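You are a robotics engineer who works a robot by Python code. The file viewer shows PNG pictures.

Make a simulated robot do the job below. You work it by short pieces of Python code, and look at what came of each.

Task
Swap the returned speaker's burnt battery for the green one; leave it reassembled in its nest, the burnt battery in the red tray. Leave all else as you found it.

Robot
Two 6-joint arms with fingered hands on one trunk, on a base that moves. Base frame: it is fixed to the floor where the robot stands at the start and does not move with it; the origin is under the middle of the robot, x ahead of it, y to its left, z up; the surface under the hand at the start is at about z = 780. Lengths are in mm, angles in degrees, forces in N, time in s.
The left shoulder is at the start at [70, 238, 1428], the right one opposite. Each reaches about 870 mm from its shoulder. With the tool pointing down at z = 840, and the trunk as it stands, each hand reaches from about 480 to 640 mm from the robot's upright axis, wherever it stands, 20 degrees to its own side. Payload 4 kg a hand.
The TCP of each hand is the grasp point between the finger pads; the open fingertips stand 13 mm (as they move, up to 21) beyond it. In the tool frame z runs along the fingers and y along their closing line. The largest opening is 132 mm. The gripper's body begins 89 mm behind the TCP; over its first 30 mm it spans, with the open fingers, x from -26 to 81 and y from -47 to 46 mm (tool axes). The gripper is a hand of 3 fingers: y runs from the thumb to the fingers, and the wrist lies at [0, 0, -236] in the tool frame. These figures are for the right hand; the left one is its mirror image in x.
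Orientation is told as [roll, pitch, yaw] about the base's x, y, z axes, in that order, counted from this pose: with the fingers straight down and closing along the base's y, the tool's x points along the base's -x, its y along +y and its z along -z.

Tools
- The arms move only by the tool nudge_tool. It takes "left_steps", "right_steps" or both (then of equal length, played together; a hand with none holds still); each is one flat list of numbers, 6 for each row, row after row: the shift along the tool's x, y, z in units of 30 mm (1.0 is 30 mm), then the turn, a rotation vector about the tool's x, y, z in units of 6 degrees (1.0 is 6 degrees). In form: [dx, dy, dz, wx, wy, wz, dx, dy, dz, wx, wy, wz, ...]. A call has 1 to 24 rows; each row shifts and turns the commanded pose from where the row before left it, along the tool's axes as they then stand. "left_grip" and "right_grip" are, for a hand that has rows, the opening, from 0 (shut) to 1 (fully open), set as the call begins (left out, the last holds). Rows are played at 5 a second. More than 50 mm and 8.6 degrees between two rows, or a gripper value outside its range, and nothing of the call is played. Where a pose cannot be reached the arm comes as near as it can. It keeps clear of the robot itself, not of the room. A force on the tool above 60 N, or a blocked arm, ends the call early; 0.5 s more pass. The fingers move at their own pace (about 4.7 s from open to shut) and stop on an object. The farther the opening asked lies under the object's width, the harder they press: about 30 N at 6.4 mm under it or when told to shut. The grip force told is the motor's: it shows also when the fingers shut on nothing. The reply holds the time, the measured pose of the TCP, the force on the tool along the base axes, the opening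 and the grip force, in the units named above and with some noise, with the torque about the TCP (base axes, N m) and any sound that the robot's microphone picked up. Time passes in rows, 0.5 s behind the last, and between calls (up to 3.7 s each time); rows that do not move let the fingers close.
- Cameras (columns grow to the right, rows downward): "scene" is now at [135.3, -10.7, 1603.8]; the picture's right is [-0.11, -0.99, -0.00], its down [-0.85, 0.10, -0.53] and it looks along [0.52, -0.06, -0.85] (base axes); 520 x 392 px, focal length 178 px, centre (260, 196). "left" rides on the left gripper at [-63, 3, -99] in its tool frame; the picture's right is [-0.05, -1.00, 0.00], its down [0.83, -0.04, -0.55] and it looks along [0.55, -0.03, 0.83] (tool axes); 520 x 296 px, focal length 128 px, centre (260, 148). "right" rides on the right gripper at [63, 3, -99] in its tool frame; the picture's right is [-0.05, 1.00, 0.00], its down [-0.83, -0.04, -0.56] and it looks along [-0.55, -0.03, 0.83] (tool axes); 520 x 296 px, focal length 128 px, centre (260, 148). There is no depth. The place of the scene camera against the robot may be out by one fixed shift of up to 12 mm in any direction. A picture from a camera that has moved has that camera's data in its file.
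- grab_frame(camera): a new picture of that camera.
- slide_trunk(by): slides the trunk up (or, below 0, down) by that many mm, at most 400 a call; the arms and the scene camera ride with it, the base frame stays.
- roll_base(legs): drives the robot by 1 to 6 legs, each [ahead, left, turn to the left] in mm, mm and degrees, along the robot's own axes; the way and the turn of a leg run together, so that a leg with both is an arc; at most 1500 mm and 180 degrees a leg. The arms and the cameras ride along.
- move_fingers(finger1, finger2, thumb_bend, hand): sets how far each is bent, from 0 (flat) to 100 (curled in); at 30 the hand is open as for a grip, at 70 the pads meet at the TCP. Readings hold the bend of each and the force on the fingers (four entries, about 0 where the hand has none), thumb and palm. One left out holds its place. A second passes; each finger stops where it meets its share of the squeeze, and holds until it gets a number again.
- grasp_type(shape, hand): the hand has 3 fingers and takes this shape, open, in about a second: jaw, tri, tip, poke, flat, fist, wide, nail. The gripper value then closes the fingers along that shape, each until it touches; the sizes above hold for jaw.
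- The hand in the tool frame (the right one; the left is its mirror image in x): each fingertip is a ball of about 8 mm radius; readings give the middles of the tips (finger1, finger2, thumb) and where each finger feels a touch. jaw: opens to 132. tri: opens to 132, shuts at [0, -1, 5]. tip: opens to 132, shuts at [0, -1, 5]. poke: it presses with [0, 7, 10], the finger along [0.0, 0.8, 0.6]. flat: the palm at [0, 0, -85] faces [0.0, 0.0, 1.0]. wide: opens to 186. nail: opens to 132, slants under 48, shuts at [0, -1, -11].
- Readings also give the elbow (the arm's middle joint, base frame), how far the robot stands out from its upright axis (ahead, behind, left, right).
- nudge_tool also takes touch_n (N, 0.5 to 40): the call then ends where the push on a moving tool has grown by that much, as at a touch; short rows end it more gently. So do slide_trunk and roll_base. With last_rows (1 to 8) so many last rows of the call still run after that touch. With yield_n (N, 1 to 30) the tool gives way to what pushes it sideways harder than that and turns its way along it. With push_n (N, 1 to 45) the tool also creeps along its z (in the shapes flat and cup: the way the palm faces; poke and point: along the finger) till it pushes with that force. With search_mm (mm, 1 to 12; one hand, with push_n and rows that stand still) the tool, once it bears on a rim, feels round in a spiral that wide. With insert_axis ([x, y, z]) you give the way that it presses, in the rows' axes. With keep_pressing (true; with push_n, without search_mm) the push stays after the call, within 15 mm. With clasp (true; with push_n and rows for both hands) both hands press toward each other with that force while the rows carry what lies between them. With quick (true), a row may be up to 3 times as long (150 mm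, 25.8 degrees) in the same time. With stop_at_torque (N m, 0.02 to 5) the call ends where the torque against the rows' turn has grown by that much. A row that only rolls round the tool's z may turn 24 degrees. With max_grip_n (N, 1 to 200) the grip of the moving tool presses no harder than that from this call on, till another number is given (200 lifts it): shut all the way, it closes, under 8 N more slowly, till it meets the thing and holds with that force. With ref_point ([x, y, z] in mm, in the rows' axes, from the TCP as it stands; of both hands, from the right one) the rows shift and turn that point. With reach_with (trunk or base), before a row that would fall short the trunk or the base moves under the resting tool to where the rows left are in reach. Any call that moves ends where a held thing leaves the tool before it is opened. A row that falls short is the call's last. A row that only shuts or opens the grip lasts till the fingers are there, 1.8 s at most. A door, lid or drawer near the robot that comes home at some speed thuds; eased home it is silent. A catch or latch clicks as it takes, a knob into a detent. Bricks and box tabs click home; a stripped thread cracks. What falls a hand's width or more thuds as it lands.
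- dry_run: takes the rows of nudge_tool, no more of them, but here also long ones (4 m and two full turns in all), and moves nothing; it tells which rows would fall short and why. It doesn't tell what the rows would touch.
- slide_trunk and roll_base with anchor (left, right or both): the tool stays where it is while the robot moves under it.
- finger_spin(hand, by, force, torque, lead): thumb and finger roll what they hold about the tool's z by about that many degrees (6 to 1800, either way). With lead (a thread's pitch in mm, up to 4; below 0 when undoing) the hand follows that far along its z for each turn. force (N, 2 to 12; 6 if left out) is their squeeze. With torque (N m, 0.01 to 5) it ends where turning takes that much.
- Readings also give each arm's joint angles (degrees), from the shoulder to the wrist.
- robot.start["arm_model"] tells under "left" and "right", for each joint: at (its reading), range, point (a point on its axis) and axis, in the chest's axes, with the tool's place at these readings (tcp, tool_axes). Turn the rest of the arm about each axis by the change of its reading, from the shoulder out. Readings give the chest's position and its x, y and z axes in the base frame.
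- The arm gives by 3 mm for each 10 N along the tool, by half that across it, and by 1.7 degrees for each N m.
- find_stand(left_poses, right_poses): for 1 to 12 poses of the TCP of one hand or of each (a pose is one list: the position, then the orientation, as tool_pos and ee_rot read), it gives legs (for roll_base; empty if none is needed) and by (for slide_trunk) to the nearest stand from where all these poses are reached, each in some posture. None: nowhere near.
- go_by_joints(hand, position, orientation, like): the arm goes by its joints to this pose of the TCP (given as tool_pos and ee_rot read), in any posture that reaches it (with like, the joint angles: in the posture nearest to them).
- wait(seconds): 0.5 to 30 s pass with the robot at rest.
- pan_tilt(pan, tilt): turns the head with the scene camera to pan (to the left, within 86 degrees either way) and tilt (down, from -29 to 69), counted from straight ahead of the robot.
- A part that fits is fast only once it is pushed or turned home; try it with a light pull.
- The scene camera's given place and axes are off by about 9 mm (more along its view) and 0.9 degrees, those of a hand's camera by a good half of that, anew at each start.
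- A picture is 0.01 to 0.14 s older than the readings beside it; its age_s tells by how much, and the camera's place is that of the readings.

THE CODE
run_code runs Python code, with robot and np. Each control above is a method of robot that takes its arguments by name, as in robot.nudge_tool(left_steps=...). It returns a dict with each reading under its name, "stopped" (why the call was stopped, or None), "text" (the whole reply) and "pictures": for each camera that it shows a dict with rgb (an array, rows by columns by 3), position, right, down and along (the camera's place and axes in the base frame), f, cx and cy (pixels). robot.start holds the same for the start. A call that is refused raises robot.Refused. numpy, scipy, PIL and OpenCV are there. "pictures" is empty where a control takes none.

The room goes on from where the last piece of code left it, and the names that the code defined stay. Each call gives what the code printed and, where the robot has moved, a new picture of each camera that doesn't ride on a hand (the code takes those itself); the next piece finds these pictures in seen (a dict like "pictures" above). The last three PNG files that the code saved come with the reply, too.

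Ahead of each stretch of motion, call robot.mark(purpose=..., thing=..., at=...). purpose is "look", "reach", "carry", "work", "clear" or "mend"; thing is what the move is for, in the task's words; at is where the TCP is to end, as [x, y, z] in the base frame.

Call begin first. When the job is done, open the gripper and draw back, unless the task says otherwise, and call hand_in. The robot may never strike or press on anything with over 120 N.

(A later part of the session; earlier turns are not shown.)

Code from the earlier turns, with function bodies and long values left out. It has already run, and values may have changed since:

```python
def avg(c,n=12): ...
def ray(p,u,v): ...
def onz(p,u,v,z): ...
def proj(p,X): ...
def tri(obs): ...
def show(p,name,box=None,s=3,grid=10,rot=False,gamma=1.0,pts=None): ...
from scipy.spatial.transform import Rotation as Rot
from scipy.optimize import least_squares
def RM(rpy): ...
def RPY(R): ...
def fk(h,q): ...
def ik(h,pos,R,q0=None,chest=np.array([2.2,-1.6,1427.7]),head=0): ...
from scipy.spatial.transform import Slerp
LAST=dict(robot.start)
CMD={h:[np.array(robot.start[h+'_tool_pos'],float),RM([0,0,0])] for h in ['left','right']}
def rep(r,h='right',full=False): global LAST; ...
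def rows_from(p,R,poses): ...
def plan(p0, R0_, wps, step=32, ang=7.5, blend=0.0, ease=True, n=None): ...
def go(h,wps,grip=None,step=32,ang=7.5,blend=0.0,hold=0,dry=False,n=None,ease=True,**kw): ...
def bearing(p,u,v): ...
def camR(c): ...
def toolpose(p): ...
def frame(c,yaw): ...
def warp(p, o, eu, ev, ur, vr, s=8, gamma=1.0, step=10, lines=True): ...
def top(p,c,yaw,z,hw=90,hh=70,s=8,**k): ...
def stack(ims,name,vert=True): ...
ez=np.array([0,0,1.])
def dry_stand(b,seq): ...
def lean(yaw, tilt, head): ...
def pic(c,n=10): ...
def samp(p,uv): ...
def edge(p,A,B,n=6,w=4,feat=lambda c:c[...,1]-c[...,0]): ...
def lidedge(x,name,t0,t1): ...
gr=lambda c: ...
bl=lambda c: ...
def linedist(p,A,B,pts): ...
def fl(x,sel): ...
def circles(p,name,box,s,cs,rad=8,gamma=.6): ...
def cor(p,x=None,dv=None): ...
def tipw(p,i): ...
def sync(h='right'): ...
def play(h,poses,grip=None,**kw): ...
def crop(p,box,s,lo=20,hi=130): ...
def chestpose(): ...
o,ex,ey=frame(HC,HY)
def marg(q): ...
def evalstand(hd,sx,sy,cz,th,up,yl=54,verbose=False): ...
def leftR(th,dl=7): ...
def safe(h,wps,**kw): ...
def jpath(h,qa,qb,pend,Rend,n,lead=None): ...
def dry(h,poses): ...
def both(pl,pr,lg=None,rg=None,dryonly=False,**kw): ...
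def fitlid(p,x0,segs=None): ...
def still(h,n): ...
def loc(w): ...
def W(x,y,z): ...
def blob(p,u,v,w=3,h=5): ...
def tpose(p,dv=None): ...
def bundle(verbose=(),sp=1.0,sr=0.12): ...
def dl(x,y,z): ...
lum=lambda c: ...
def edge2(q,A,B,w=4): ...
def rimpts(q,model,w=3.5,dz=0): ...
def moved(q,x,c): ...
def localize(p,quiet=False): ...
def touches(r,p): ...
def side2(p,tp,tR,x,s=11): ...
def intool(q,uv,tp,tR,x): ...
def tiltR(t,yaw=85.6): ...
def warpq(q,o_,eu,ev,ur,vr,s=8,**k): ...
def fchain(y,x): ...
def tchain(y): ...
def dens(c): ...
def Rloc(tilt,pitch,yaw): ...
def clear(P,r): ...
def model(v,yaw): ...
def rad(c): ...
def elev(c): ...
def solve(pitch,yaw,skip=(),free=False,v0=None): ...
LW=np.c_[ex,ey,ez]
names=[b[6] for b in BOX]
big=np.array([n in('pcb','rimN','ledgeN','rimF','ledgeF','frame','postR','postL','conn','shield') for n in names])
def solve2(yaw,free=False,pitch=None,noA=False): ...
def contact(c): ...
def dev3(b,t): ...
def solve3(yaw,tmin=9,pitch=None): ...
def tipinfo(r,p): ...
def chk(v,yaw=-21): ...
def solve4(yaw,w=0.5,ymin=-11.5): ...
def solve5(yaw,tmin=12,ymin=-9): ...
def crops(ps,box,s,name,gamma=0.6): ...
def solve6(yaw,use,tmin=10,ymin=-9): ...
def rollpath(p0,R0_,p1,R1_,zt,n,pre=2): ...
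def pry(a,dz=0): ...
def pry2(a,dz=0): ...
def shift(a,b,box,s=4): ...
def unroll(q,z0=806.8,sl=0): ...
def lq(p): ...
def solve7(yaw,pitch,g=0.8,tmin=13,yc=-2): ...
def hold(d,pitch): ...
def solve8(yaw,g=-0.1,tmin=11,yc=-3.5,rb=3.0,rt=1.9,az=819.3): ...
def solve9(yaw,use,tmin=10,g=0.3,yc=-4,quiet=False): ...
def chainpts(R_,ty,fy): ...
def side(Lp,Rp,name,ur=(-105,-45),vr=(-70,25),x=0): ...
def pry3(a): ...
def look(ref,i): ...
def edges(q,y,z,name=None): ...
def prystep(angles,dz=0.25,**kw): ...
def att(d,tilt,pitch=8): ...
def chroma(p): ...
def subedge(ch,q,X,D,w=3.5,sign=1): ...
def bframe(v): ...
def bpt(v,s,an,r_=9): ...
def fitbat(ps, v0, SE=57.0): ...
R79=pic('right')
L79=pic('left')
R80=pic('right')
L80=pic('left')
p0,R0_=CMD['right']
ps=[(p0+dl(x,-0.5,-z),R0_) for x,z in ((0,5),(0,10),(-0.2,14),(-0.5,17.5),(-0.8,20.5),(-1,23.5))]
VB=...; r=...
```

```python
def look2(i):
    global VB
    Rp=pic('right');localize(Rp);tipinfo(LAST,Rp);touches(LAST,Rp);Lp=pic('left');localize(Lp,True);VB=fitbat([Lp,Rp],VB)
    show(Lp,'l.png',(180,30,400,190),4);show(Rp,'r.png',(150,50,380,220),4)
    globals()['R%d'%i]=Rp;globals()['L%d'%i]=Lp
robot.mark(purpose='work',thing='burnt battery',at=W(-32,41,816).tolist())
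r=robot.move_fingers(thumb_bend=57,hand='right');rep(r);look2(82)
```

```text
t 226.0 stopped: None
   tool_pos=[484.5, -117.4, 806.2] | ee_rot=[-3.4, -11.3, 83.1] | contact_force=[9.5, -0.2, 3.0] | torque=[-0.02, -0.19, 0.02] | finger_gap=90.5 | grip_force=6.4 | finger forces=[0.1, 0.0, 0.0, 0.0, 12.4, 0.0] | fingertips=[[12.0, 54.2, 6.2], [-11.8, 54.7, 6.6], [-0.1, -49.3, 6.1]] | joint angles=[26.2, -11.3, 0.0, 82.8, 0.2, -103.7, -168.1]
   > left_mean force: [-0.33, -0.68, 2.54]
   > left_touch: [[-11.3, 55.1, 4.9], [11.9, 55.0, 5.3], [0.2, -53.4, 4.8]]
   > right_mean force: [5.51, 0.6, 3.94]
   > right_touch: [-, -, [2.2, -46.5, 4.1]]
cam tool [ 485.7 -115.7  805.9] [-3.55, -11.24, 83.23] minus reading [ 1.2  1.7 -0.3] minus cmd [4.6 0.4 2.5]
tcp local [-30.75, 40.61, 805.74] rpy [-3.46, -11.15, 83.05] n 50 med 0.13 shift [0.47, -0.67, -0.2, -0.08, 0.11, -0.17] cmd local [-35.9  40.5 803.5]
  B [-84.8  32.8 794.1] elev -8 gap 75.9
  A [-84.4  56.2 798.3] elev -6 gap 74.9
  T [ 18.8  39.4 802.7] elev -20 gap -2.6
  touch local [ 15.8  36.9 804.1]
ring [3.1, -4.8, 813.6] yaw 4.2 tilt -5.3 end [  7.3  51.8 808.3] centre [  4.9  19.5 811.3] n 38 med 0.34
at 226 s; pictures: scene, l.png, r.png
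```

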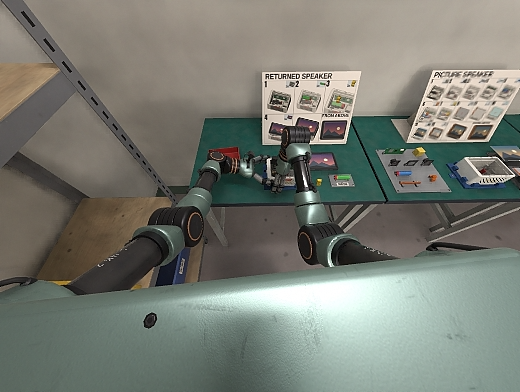

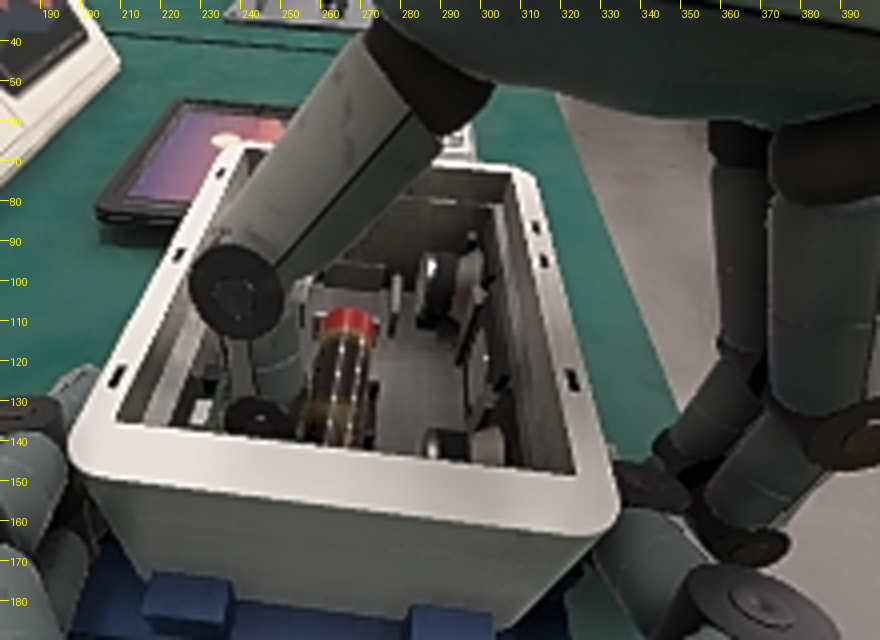

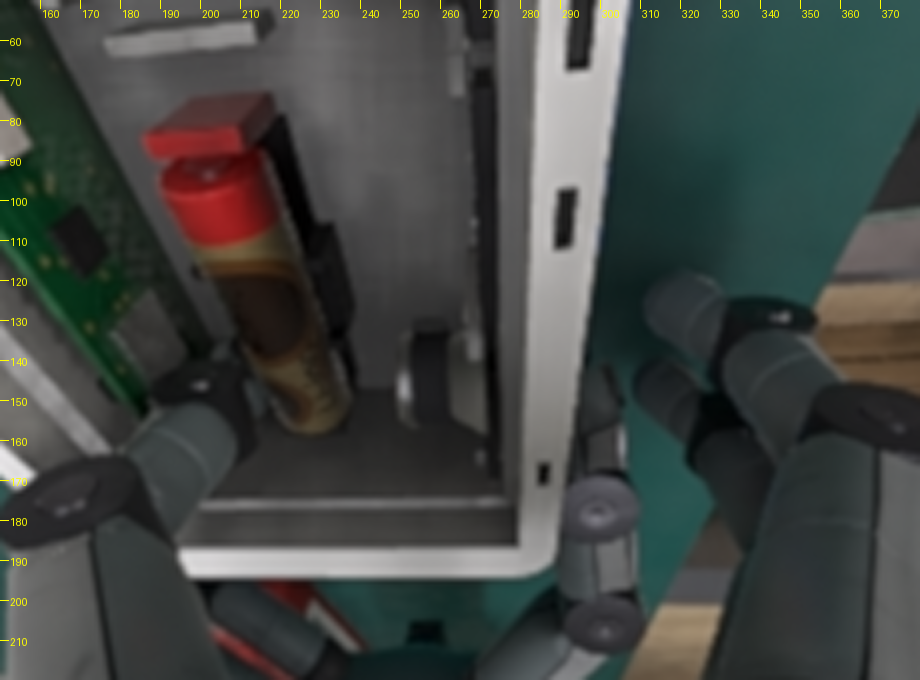

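```python
r=robot.move_fingers(thumb_bend=61,hand='right');rep(r)
p0,R0_=CMD['right'];TT=np.array([0,-47,4.5]);PT=p0+R0_@TT
ps=[att(d,t,11) for d,t in (((-1,0,1.2),2),((-2,0,2.8),0.8),((-3,0,4.4),0),((-3.5,0,6),-0.3),((-4,0,7.6),-0.5),((-4.2,0,9.2),-0.5),((-4.2,0,10.8),-0.5),((-4.2,0,12),-0.5))];ps+=ps[-1:]*2
if dry('right',ps):
    r=play('right',ps);look2(83)
```

```text
t 226.9 stopped: None
   tool_pos=[485.6, -116.3, 806.1] | ee_rot=[-3.3, -11.2, 83.1] | contact_force=[12.2, -0.1, 2.7] | torque=[-0.06, -0.11, 0.1] | finger_gap=89.5 | grip_force=7.5 | finger forces=[0.0, 0.0, 0.0, 0.1, 14.5, 0.0] | fingertips=[[12.0, 54.2, 6.2], [-11.8, 54.7, 6.6], [-0.1, -48.9, 4.7]] | joint angles=[26.3, -11.2, 0.0, 82.7, 0.2, -103.7, -168.1]
   > left_mean force: [-2.06, 0.03, 3.67]
   > left_touch: [[-11.0, 55.7, 4.5], [12.6, 54.7, 5.3], [-0.2, -53.7, 5.5]]
   > right_mean force: [10.88, -0.26, 2.68]
   > right_touch: [-, -, [0.7, -46.0, 4.3]]
10 rows; max 2.7 mm 1.2 deg; every row is in reach
right fingertips at the last pose, as now bent (base frame): [[421.0, -120.0, 812.0], [424.0, -97.0, 817.0], [525.0, -121.0, 814.0]]
t 229.1 stopped: None
   tool_pos=[477.0, -116.0, 819.6] | ee_rot=[0.8, -11.1, 82.7] | contact_force=[0.7, -0.3, -0.2] | torque=[0.02, -0.03, 0.0] | finger_gap=73.3 | grip_force=0.1 | finger forces=[0.0, 0.0, 0.0, 0.0, 0.1, 0.0] | fingertips=[[12.0, 54.2, 6.2], [-11.8, 54.7, 6.6], [0.7, -32.9, 3.8]] | joint angles=[28.6, -10.9, 0.0, 81.8, 1.5, -109.0, -167.1]
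   > left_mean force: [0.3, -0.31, 3.16]
   > left_touch: [[-11.5, 53.7, 5.7], [12.6, 55.0, 4.6], [0.7, -54.3, 4.1]]
   > right_mean force: [0.11, 0.49, -0.16]
   > right joints allow a turn about the tool's z of: [340.0, 0.0]
   > heard: pop
cam tool [ 476.9 -115.1  820.1] [0.49, -11.17, 82.91] minus reading [-0.1  0.9  0.5] minus cmd [-0.1  1.2  1.7]
tcp local [-39.46, 40.28, 818.34] rpy [1.08, -11.16, 82.87] n 54 med 0.13 shift [0.53, -0.93, -1.72, 0.06, 0.57, 0.08] cmd local [-39.8  40.  818.3]
  B [-94.2  31.8 810.9] elev 2 gap 84.3
  A [-93.7  55.2 815.2] elev 4 gap 84.1
  T [ -6.7  39.1 813.9] elev 27 gap -2.9
ring [-13.9, 18.2, 832.5] yaw 22.0 tilt -48.9 end [  0.7  54.4 791. ] centre [ -7.6  33.8 814.7] n 14 med 0.06
at 229 s; pictures: scene, l.png, r.png
```

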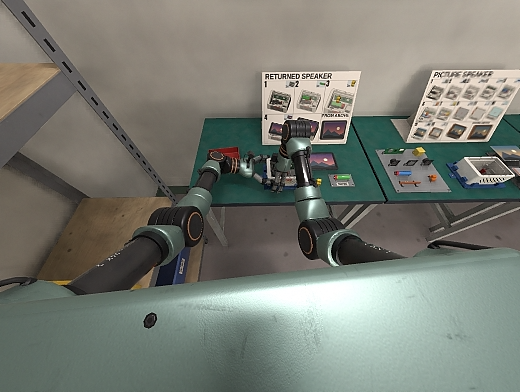

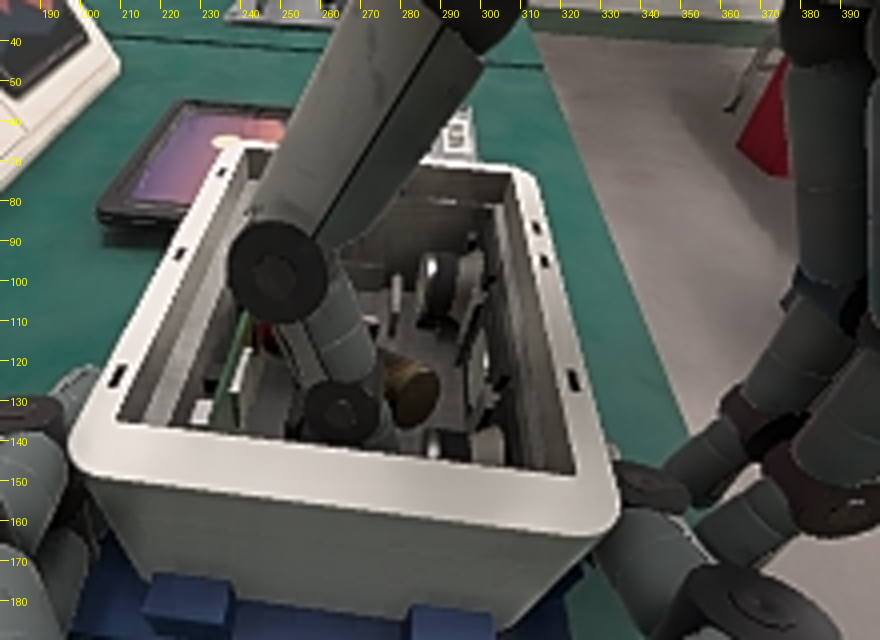

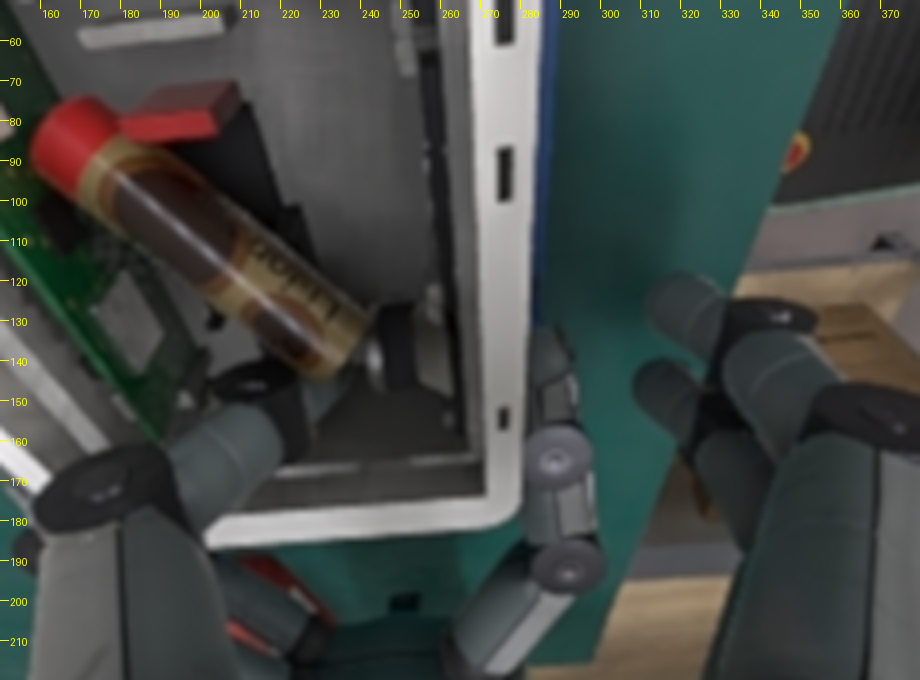

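```python
R84=pic('right');localize(R84);L84=pic('left');localize(L84,True)
show(L84,'l.png',(225,90,305,150),11,gamma=.6)
stack([warpq(R84['q'],W(0,0,819),ey,ex,(65,-45),(45,-48),8,gamma=.6)],'r.png')
show(R84,'r2.png',(150,65,260,155),8,gamma=.7)
print(np.abs(np.asarray(R84['rgb'])-np.asarray(R83['rgb']))[70:150,155:245].mean())
```

```text
cam tool [ 476.9 -115.1  820.1] [0.49, -11.17, 82.91] minus reading [-0.1  0.9  0.5] minus cmd [-0.1  1.2  1.7]
tcp local [-39.44, 40.3, 818.33] rpy [1.07, -11.16, 82.85] n 53 med 0.13 shift [0.56, -0.9, -1.73, 0.06, 0.56, 0.06] cmd local [-39.8  40.  818.3]
0.36139351851851853
at 229 s; pictures: l.png, r.png, r2.png
```

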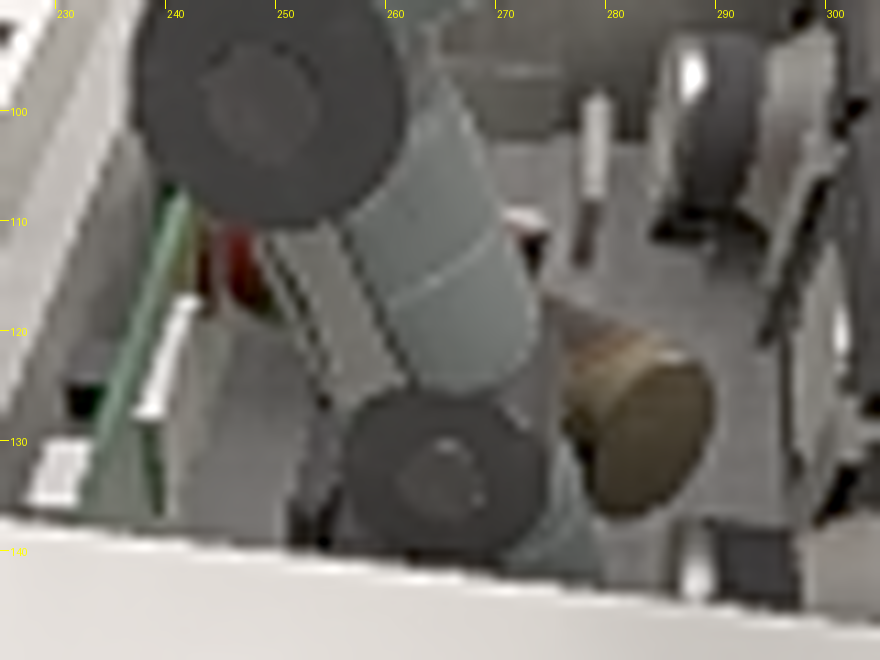

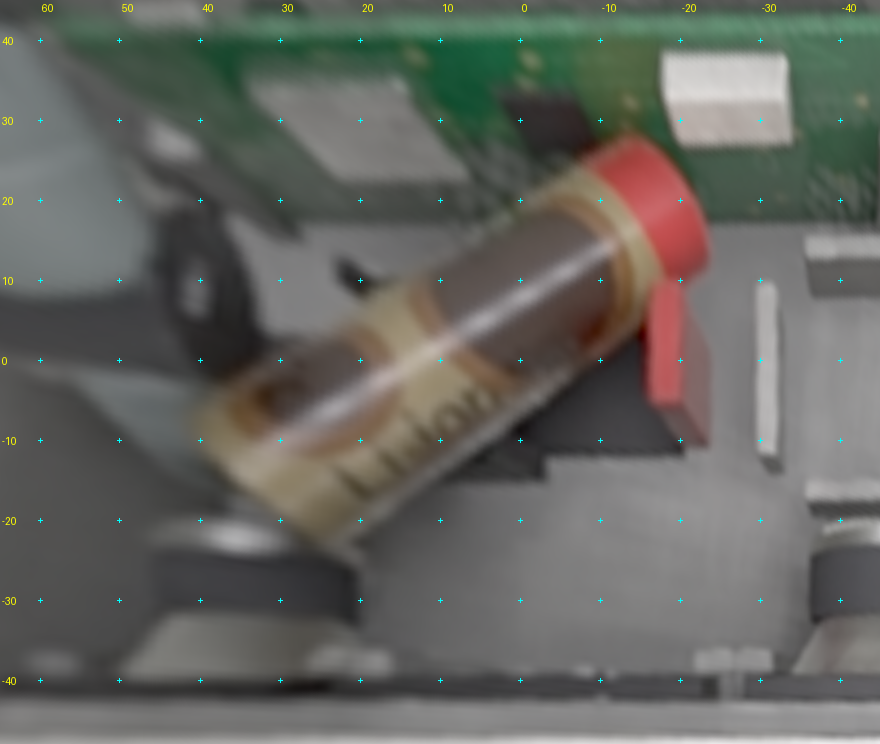

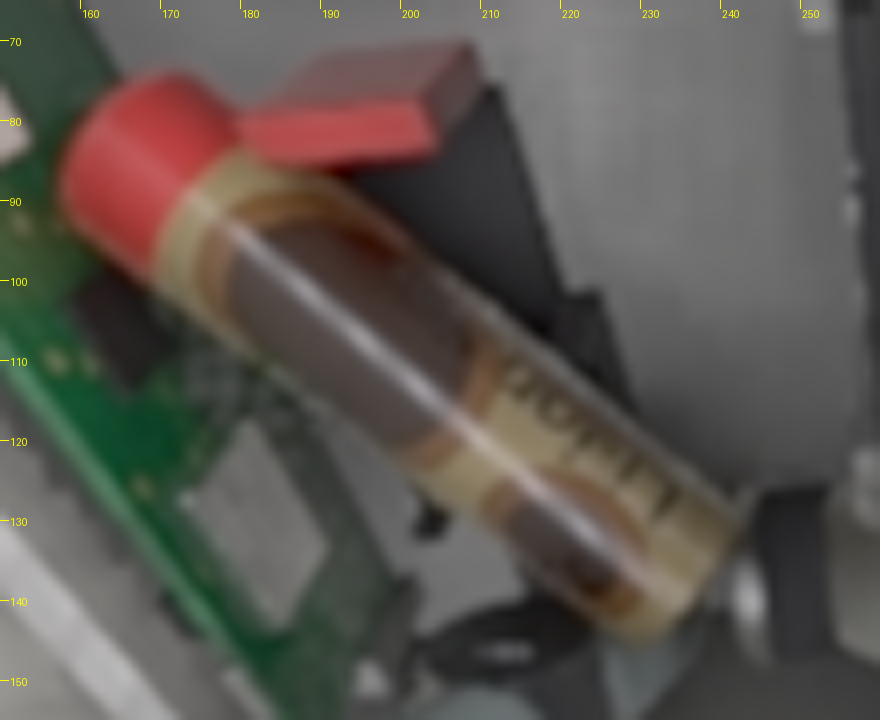

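```python
def cyl_sil(q,v,ss,r_=9):
    c,d,a,b=bframe(v);out=[]
    for s in ss:
        X=c+s*d;w=q['position']-X;w-=d*(w@d);D=np.linalg.norm(w);w/=D;n_=np.cross(d,w);k=r_/D
        out+= [X+r_*(k*w+sg*np.sqrt(1-k*k)*n_) for sg in (1,-1)]
    return out
def raydist(q,uv,c,d):
    w=q['along']+(uv[0]-q['cx'])/q['f']*q['right']+(uv[1]-q['cy'])/q['f']*q['down'];n_=np.cross(w,d);return abs((q['position']-c)@n_)/np.linalg.norm(n_)
def rimdist(q,uv,v,s,r_):
    P=proj(q,np.array([bpt(v,s,an,r_) for an in np.arange(0,360,3)]));return np.linalg.norm(P-uv,axis=1).min()
Rq,Lq=R84['q'],L84['q'];cvR=lambda P:[(150+u/8,65+w/8) for u,w in P];cvL=lambda P:[(225+u/11,90+w/11) for u,w in P]
sil=[(Rq,cvR([(100,240),(150,285),(250,365),(430,490),(560,595),(330,178),(420,255),(560,350),(680,450),(735,500)])),(Lq,cvL([(560,300),(620,325),(668,350),(265,320)]))]
rims=[(Rq,57,cvR([(745,520),(725,570),(690,615),(650,640)])),(Rq,0,cvR([(152,280),(165,235),(195,187),(240,145)])),(Rq,-7.7,cvR([(60,180),(80,125),(120,88),(170,72)])),(Lq,57,cvL([(685,358),(715,400),(695,465),(650,510),(620,520),(592,480),(605,420),(645,372)]))]
def fitpts(sil,rims,v0,free_r=False):
    def f(x):
        c,d,a,b=bframe(x);r_=x[5]
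        return np.array([raydist(q,uv,c,d)-r_ for q,P in sil for uv in P]+[rimdist(q,uv,x,s,r_) for q,s,P in rims for uv in P]+[(r_-9.1)*(0.3 if free_r else 10)])
    s=least_squares(f,v0,loss='soft_l1',f_scale=.4,diff_step=1e-4);v=s.x;c,d,a,b=bframe(v)
    print(np.round(v,1).tolist(),'red end',loc(c-8*d),'centre',loc(c+24.5*d),'neg end',loc(c+57*d),'med %.2f'%np.median(abs(s.fun)));return v
VB=fitpts(sil,rims,[19,-10,815,-40,8,9],True)
c,d,a,b=bframe(VB);pts=[bpt(VB,s,an) for s in (-7.7,0,57) for an in range(0,360,45)]
show(dict(Rq,rgb=R84['rgb']),'r2.png',(150,65,260,155),8,gamma=.7,pts=pts);show(dict(Lq,rgb=L84['rgb']),'l.png',(225,90,305,150),11,gamma=.6,pts=pts)
T_=loc(R84['tp2']+R84['tR2']@np.array([0,-32.9,3.8]));print(T_,[ (round((X-c)@d,1),round(np.linalg.norm(np.cross(X-c,d)),1)) for X in [R84['tp2']+R84['tR2']@k for k in tchain(32.9)]])
```

```text
[20.9, -10.1, 809.7, -46.2, 23.1, 8.8] red end [ 26.5 -15.4 807.5] centre [  4.    6.2 816.6] neg end [-18.5  27.7 825.8] med 0.39
[ -6.6  39.8 814. ] [(np.float64(53.3), np.float64(20.7)), (np.float64(50.8), np.float64(22.5)), (np.float64(45.3), np.float64(49.9))]
at 229 s; pictures: r2.png, l.png
```

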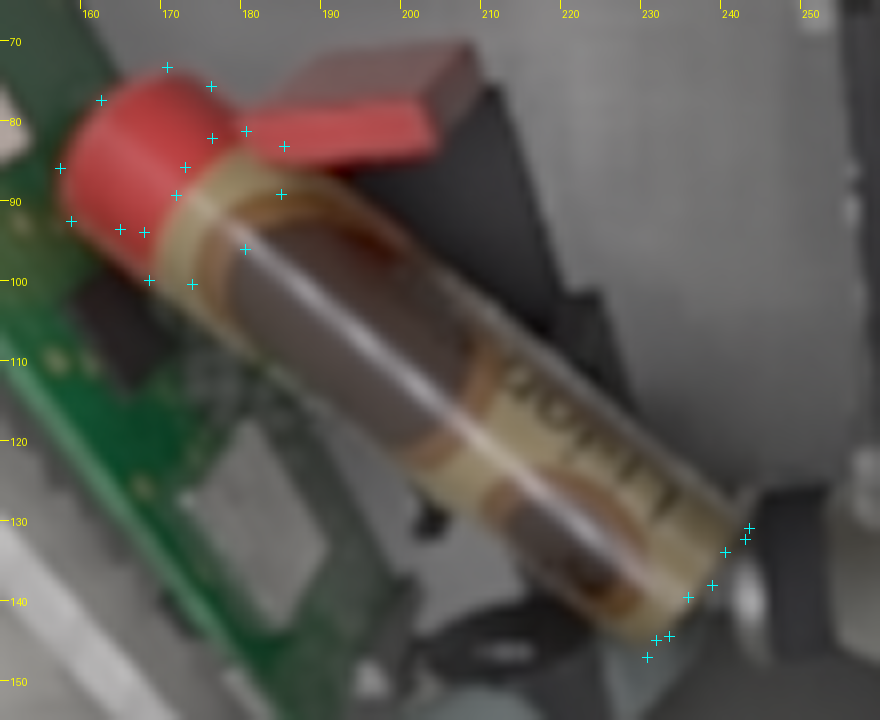

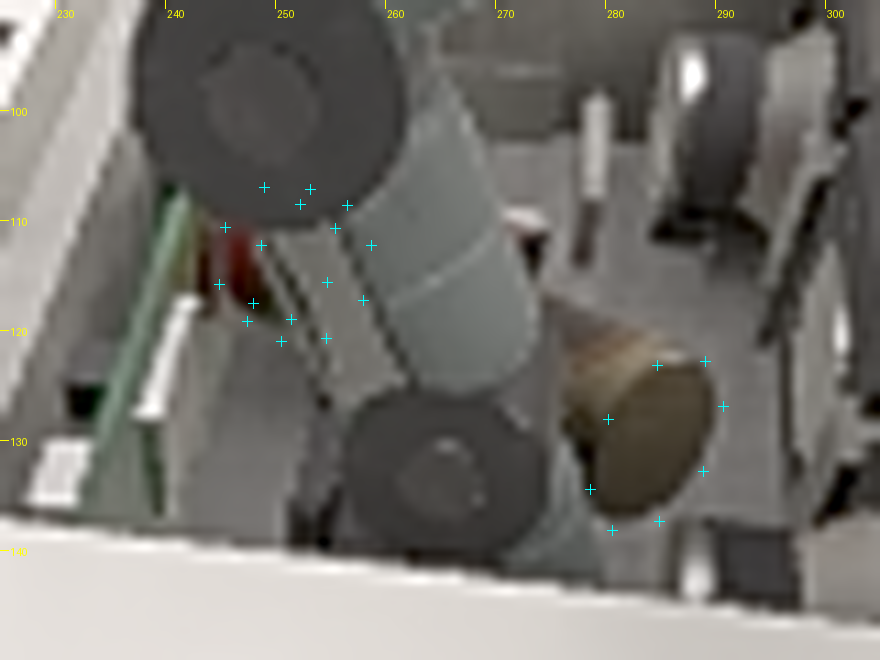

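```python
def batgrip(v,s,tilt,pitch,depth=4.6):
    c,d,a,b=bframe(v);h=np.r_[d[:2],0];h/=np.linalg.norm(h);z=-ez;y=np.cross(z,h);R=np.c_[h,y,z]
    R=R@Rot.from_euler('y',pitch,degrees=True).as_matrix()@Rot.from_euler('x',-tilt,degrees=True).as_matrix()
    return c+s*d-R@np.array([0,0,depth]),R
pg,RG=batgrip(VB,38,11,13);print(loc(pg),RPY(RG),LW.T@RG)
CMD['right'][0]=R84['tp2'].copy();p0,R0_=CMD['right'];R1_=LW@Rloc(6,13,-5);sl=Slerp([0,1],Rot.from_matrix(np.array([R0_,R1_])))
up=[(p0+dl(x,y,z),sl(s).as_matrix()) for x,y,z,s in((3.5,0.5,2,0),(5.5,1,11,.1),(6,1,25,.45),(6,0,40,.8),(8,-2,51,1))]
pt=pg-RG[:,2]*38;sl=Slerp([0,1],Rot.from_matrix(np.array([R1_,RG])));n=17
w=np.ones(n);w[0]=.7;w[-1]=.5;s=np.cumsum(w)/w.sum();ps=[]
for k in range(n):
    p=up[-1][0]+(pt-up[-1][0])*min(1,s[k]/.8);p[2]=870+(pt[2]-870)*np.clip((s[k]-.55)/.45,0,1);ps.append((p,sl(min(1,s[k])).as_matrix()))
ok=dry('right',up+ps+[(pg,RG)])
```

```text
[ -5.2  13.8 824.9] [ 11.   13.  -48.5] [[-0.7  0.7 -0. ]
 [ 0.7  0.7  0.3]
 [ 0.2  0.2 -1. ]]
23 rows; max 38.0 mm 8.1 deg; every row is in reach
right fingertips at the last pose, as now bent (base frame): [[543.0, -101.0, 833.0], [558.0, -118.0, 828.0], [484.0, -165.0, 816.0]]
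at 229 s; pictures: scene
```

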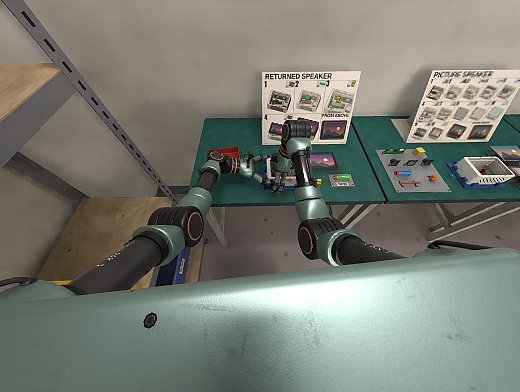

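```python
robot.mark(purpose='reach',thing='burnt battery',at=pg.tolist())
r=play('right',up)
r=play('right',ps,grip=0.185,max_grip_n=8)
R85=pic('right');localize(R85);tipinfo(r,R85);L85=pic('left');localize(L85,True)
pts=[bpt(VB,s,an) for s in (-7.7,0,57) for an in range(0,360,45)]
show(R85['q'],'r2.png',(200,50,320,160),8,gamma=.7,pts=pts);show(L85['q'],'l.png',(225,80,305,150),11,gamma=.6,pts=pts)
```

```text
t 230.5 stopped: None
   tool_pos=[485.0, -120.7, 870.0] | ee_rot=[-4.8, -13.5, 80.4] | contact_force=[-0.4, 0.0, 0.0] | torque=[0.0, 0.0, 0.01] | finger_gap=73.2 | grip_force=0.1 | finger forces=[0.0, 0.0, 0.0, 0.0, 0.0, 0.0] | fingertips=[[12.0, 54.2, 6.2], [-11.8, 54.7, 6.6], [0.7, -32.9, 3.8]] | joint angles=[28.3, -11.1, 0.0, 91.6, 2.1, -112.1, -164.1]
   > left_touch: [[-10.9, 54.1, 4.8], [12.2, 54.8, 5.2], [-0.4, -53.7, 4.7]]
   > right joints allow a turn about the tool's z of: [330.0, 0.0]
t 234.4 stopped: None
   tool_pos=[508.8, -156.5, 861.6] | ee_rot=[10.8, 13.4, -48.7] | contact_force=[-0.5, 0.1, 0.3] | torque=[-0.01, -0.01, 0.03] | finger_gap=25.5 | grip_force=0.0 | finger forces=[0.0, 0.0, 0.0, 0.0, 0.0, 0.1] | fingertips=[[12.2, 20.8, 4.9], [-12.0, 20.4, 4.7], [-0.1, -21.1, 4.0]] | joint angles=[36.9, -1.4, 0.0, 76.1, 17.3, -112.0, -32.4]
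   > left_touch: [[-10.8, 54.8, 4.6], [12.8, 54.9, 4.4], [0.3, -53.9, 5.1]]
   > right joints allow a turn about the tool's z of: [200.0, -140.0]
cam tool [ 508.7 -156.2  861.6] [10.77, 13.31, -48.59] minus reading [-0.1  0.3  0. ] minus cmd [-0.8  0.1  0.4]
tcp local [-3.85, 2.32, 861.07] rpy [10.59, 13.62, -48.22] n 80 med 0.10 shift [1.13, -0.57, -0.53, 0.11, 0.33, 0.42] cmd local [ -4.2   2.8 861.2]
  B [  2.1  26.1 863. ] elev 86 gap 40.1
  A [ 18.9   9.6 857.4] elev 75 gap 36.1
  T [-18.9 -11.  853.5] elev 62 gap 35.4
at 234 s; pictures: scene, r2.png, l.png
```

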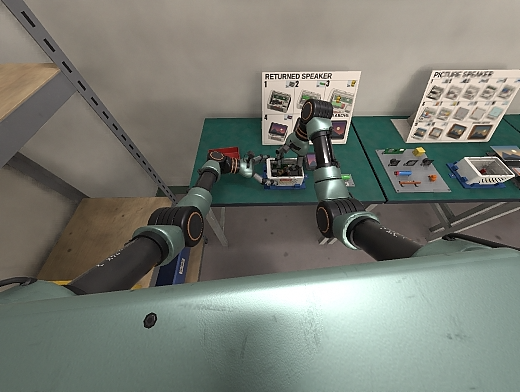

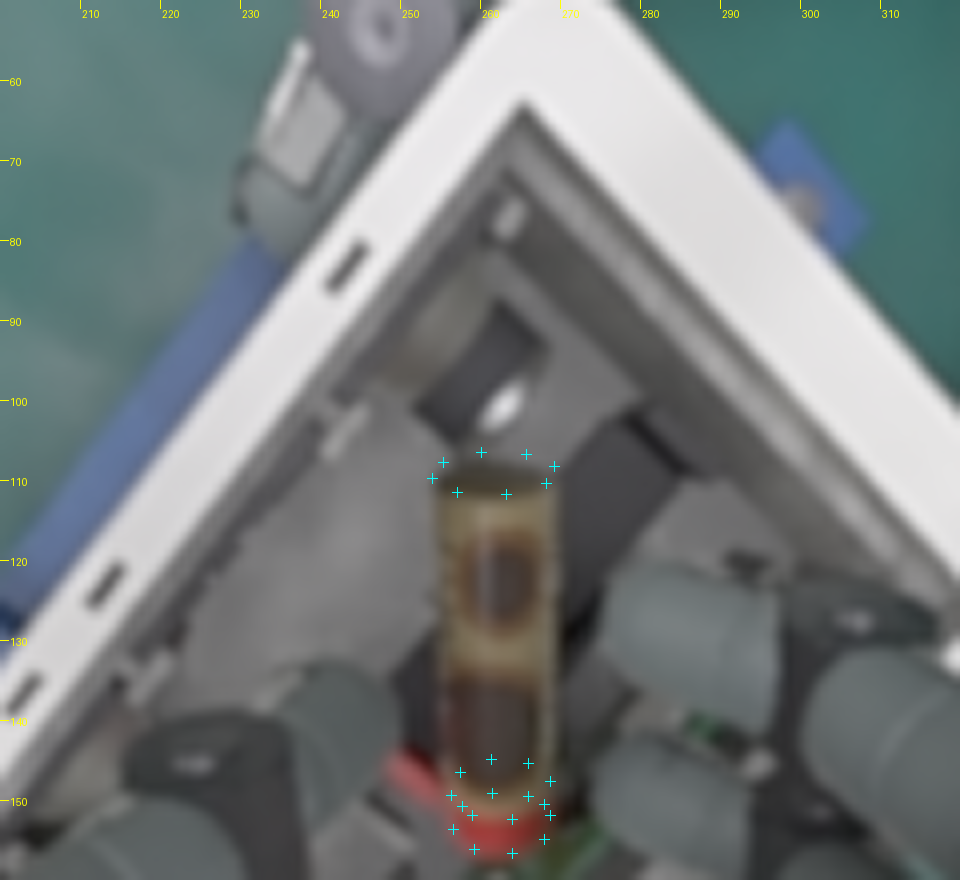

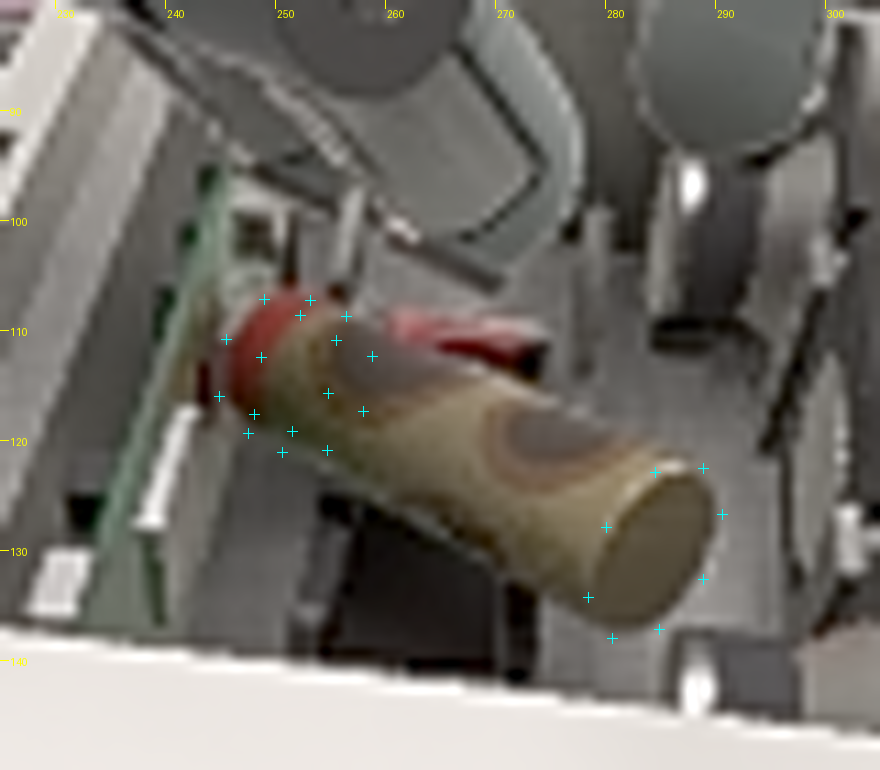

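```python
Rq2,Lq2=R85['q'],L85['q'];cR=lambda P:[(200+u/8,50+w/8) for u,w in P];cL=lambda P:[(225+u/11,80+w/11) for u,w in P]
sil2=sil[:1]+[(Rq2,cR([(437,500),(439,600),(441,660),(559,500),(558,600),(556,700),(553,800)])),(Lq2,cL([(320,295),(500,385),(650,452),(270,440),(400,510),(570,606)]))]
def mk(SE): return [(q,{57:SE}.get(s,s),P) for q,s,P in rims]+[(Rq2,SE,cR([(440,482),(495,463),(555,482),(500,499)])),(Rq2,0,cR([(470,815),(500,820),(535,812)])),(Rq2,-7.7,cR([(470,853),(500,857)])),(Lq2,0,cL([(305,312),(275,345),(262,400)])),(Lq2,-7.7,cL([(280,290),(245,320),(228,380)]))]
for SE in (54,55,56): v=fitpts(sil2,mk(SE),VB,True)
VB=fitpts(sil2,mk(55),VB,True)
pg,RG=batgrip(VB,36.5,11,13,4.6)
off=R85['tp2']-CMD['right'][0];print(off)
for nm,ch in (('B',fchain(20.5,12)),('A',fchain(20.5,-12)),('T',tchain(21))):
    P=np.array([loc(pg+RG@k) for k in ch]);cl=clear(dens(P),8+2*big);i=np.argsort(cl)[:3];print(nm,P[0],[(names[k],round(cl[k],1)) for k in i])
```

```text
[19.6, -9.9, 811.4, -45.3, 19.8, 9.1] red end [ 25.1 -15.3 809.5] centre [  2.8   6.8 817.4] neg end [-19.6  29.  825.4] med 0.40
[19.9, -9.9, 811.0, -45.5, 20.9, 9.0] red end [ 25.4 -15.3 809. ] centre [  3.    6.7 817.4] neg end [-19.3  28.7 825.8] med 0.36
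[20.3, -10.2, 810.6, -45.5, 21.6, 8.9] red end [ 25.8 -15.6 808.5] centre [  3.5   6.4 817.2] neg end [-18.9  28.3 825.9] med 0.38
[19.9, -9.9, 811.0, -45.5, 20.9, 9.0] red end [ 25.4 -15.3 809. ] centre [  3.    6.7 817.4] neg end [-19.3  28.7 825.8] med 0.36
[ 0.3 -0.5 -0.1]
B [  1.2  36.9 826.3] [('rimL', np.float64(9.4)), ('clipN', np.float64(11.1)), ('clipF', np.float64(14.1))]
A [ 17.8  20.5 820.9] [('pcb', np.float64(-0.9)), ('shield', np.float64(-0.2)), ('clipF', np.float64(2.6))]
T [-20.3   0.7 816.9] [('rimN', np.float64(3.8)), ('ledgeN', np.float64(5.8)), ('clipN', np.float64(7.0))]
at 234 s; pictures: none, as the robot has not moved
```

```python
pg,RG=batgrip(VB,37.5,11,13,4.0);pg=pg-off;p0=CMD['right'][0].copy()
ps=[(p0+(pg-p0)*s,RG) for s in (.2,.5,.75,.9,1)]
if dry('right',ps):
    r=play('right',ps,grip=0.157,touch_n=3)
    if not r['stopped']:
        r=play('right',still('right',6),grip=0.07,max_grip_n=9)
    R86=pic('right');localize(R86);touches(r,R86);L86=pic('left');localize(L86,True)
    show(R86['q'],'r2.png',(200,70,320,190),8,gamma=.7);show(L86['q'],'l.png',(225,80,305,150),11,gamma=.6)
```

```text
5 rows; max 11.5 mm 0.7 deg; every row is in reach
right fingertips at the last pose, as now bent (base frame): [[516.0, -121.0, 827.0], [531.0, -139.0, 822.0], [492.0, -156.0, 818.0]]
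t 236.4 stopped: None
   tool_pos=[506.7, -144.5, 825.7] | ee_rot=[11.3, 12.9, -49.0] | contact_force=[-0.1, -0.4, -0.6] | torque=[0.01, -0.01, 0.01] | finger_gap=20.2 | grip_force=0.0 | finger forces=[0.0, 0.0, 0.0, 0.0, 0.0, 0.0] | fingertips=[[12.2, 19.2, 5.6], [-11.6, 19.0, 6.1], [0.0, -18.6, 3.9]] | joint angles=[34.3, -3.1, 0.0, 73.5, 15.2, -106.3, -33.5]
   > left_touch: [[-10.7, 53.7, 5.1], [11.9, 55.3, 5.0], [0.5, -53.7, 5.1]]
   > right joints allow a turn about the tool's z of: [200.0, -130.0]
t 238.1 stopped: None
   tool_pos=[506.6, -144.5, 825.6] | ee_rot=[11.3, 12.9, -49.0] | contact_force=[-0.1, -0.3, -0.4] | torque=[0.0, 0.01, 0.0] | finger_gap=16.0 | grip_force=8.5 | finger forces=[3.4, 3.9, 0.0, 0.1, 7.2, 0.0] | fingertips=[[11.6, 15.4, 5.2], [-12.4, 15.0, 5.4], [0.1, -15.0, 3.7]] | joint angles=[34.3, -3.1, 0.0, 73.5, 15.2, -106.3, -33.5]
   > left_mean force: [-0.02, -0.45, 2.65]
   > left_touch: [[-9.9, 54.8, 4.3], [11.6, 54.7, 4.9], [-0.2, -53.7, 4.9]]
   > right_mean force: [-0.05, -0.08, 0.28]
   > right_touch: [[11.8, 9.7, 5.8], [-11.5, 8.7, 4.9], [-0.2, -9.0, 4.1]]
   > right joints allow a turn about the tool's z of: [200.0, -130.0]
cam tool [ 507.8 -143.8  824.5] [11.11, 12.89, -49.03] minus reading [ 1.2  0.7 -1.1] minus cmd [-0.8  0.4 -0.2]
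tcp local [-6.77, 14.79, 824.75] rpy [10.65, 13.37, -48.67] n 75 med 0.09 shift [0.2, -0.27, 0.27, 0.07, 0.66, 0.46] cmd local [ -6.2  14.8 824.7]
  touch local [ -8.3  31.  823.7]
  touch local [  7.3  14.3 819. ]
  touch local [-13.2   9.7 819.2]
at 238 s; pictures: scene, r2.png, l.png
```

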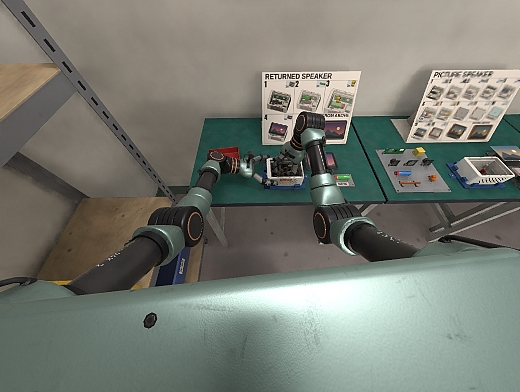

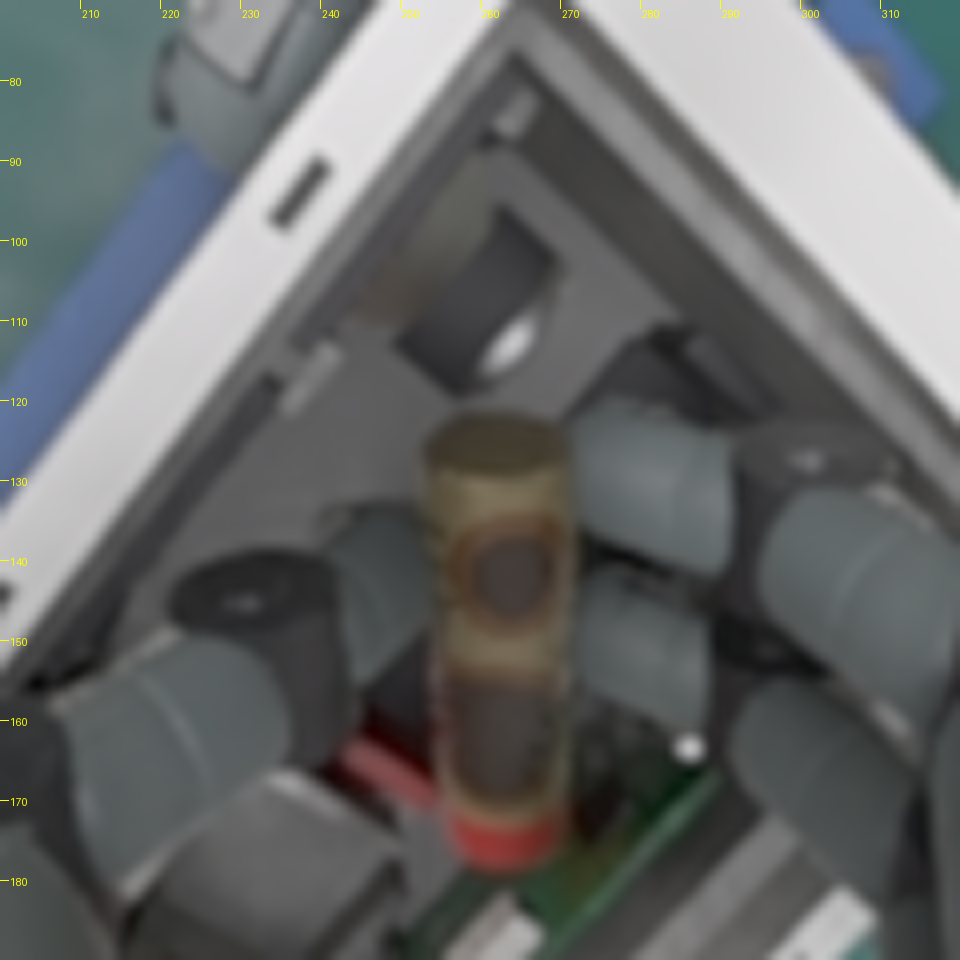

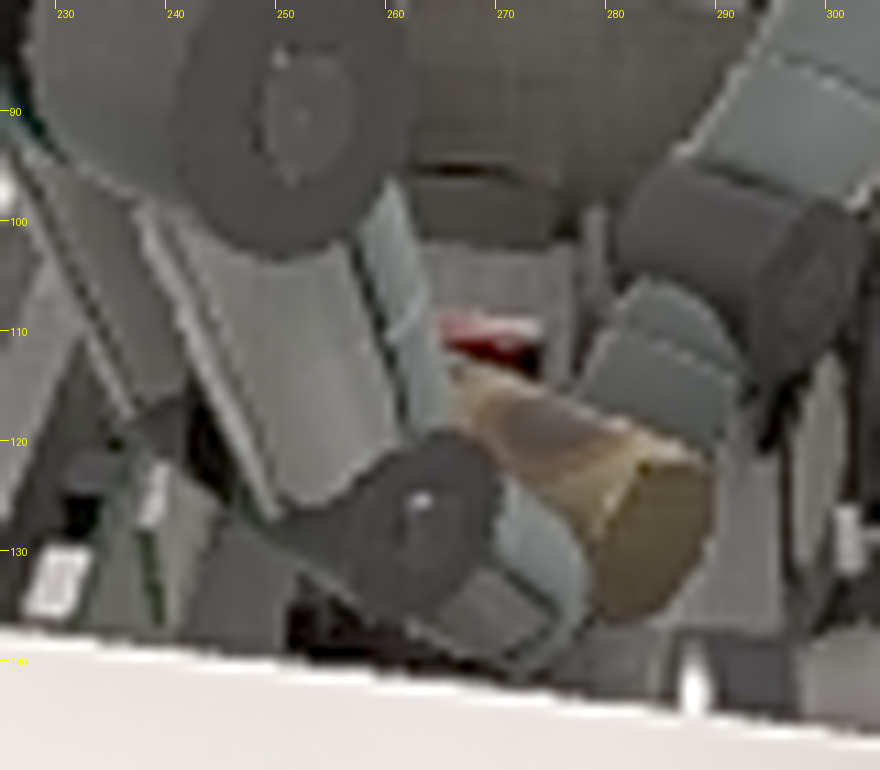

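```python
import inspect
S=pic('scene');Lp=pic('left');Rp=pic('right')
localize(Lp);localize(Rp)
show(S,'a.png',s=2,grid=50);show(Lp,'b.png',s=2,grid=50);show(Rp,'c.png',s=2,grid=50)
print(LAST['text'])
```

```text
cam tool [ 507.8 -143.8  824.5] [11.11, 12.89, -49.03] minus reading [ 1.2  0.7 -1.1] minus cmd [-0.8  0.4 -0.2]
tcp local [0.09, 50.23, 825.24] rpy [3.0, -69.66, -90.97] n 62 med 0.16 shift [1.0, 0.02, -0.3, 0.18, 0.12, 0.46] cmd local [ -0.3  50.  819. ]
tcp local [-6.78, 14.78, 824.75] rpy [10.62, 13.36, -48.65] n 75 med 0.08 shift [0.19, -0.28, 0.27, 0.04, 0.67, 0.49] cmd local [ -6.2  14.8 824.7]
time: 238.1
left_tool_pos: [516.1, -109.9, 824.2]
left_ee_rot: [3.1, -69.9, -91.7]
left_contact_force: [0.1, -0.2, 3.4]
left_mean force: [-0.02, -0.45, 2.65]
left_torque: [-0.01, 0.31, 0.12]
left_finger_gap: 103.8
left_grip_force: 22.5
left_shape: jaw
left_bend: [38.0, 38.0, 39.0]
left_finger forces: [9.2, 10.5, 0.0, 0.0, 19.6, 0.0]
left_fingertips: [[-12.6, 60.3, 6.0], [11.8, 61.0, 5.3], [-0.1, -59.5, 4.8]]
left_touch: [[-9.9, 54.8, 4.3], [11.6, 54.7, 4.9], [-0.2, -53.7, 4.9]]
left_joint angles: [40.5, -12.2, 0.0, 34.3, 63.2, -74.0, -11.1]
left_elbow: [214.2, 171.2, 1013.9]
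right_tool_pos: [506.6, -144.5, 825.6]
right_ee_rot: [11.3, 12.9, -49.0]
right_contact_force: [-0.1, -0.3, -0.4]
right_mean force: [-0.05, -0.08, 0.28]
right_torque: [0.0, 0.01, 0.0]
right_finger_gap: 16.0
right_grip_force: 8.5
right_shape: jaw
right_bend: [66.0, 66.0, 65.0]
right_finger forces: [3.4, 3.9, 0.0, 0.1, 7.2, 0.0]
right_fingertips: [[11.6, 15.4, 5.2], [-12.4, 15.0, 5.4], [0.1, -15.0, 3.7]]
right_touch: [[11.8, 9.7, 5.8], [-11.5, 8.7, 4.9], [-0.2, -9.0, 4.1]]
right_joint angles: [34.3, -3.1, 0.0, 73.5, 15.2, -106.3, -33.5]
right_elbow: [192.4, -219.7, 985.4]
right joints allow a turn about the tool's z of: [200.0, -130.0]
trunk travel left (down, up): [-678.0, 262.0]
robot x, y, heading: [-82.4, 0.3, 0.1]
stands out: [673.0, 249.0, 302.0, 296.0]
chest position: [-78.3, -1.0, 1231.7]
chest axes: [[1.0, 0.0023, -0.003], [-0.0023, 1.0, 0.0003], [0.003, -0.0003, 1.0]]
head pan, tilt: [-6.4, 58.1]
at 238 s; pictures: a.png, b.png, c.png
```

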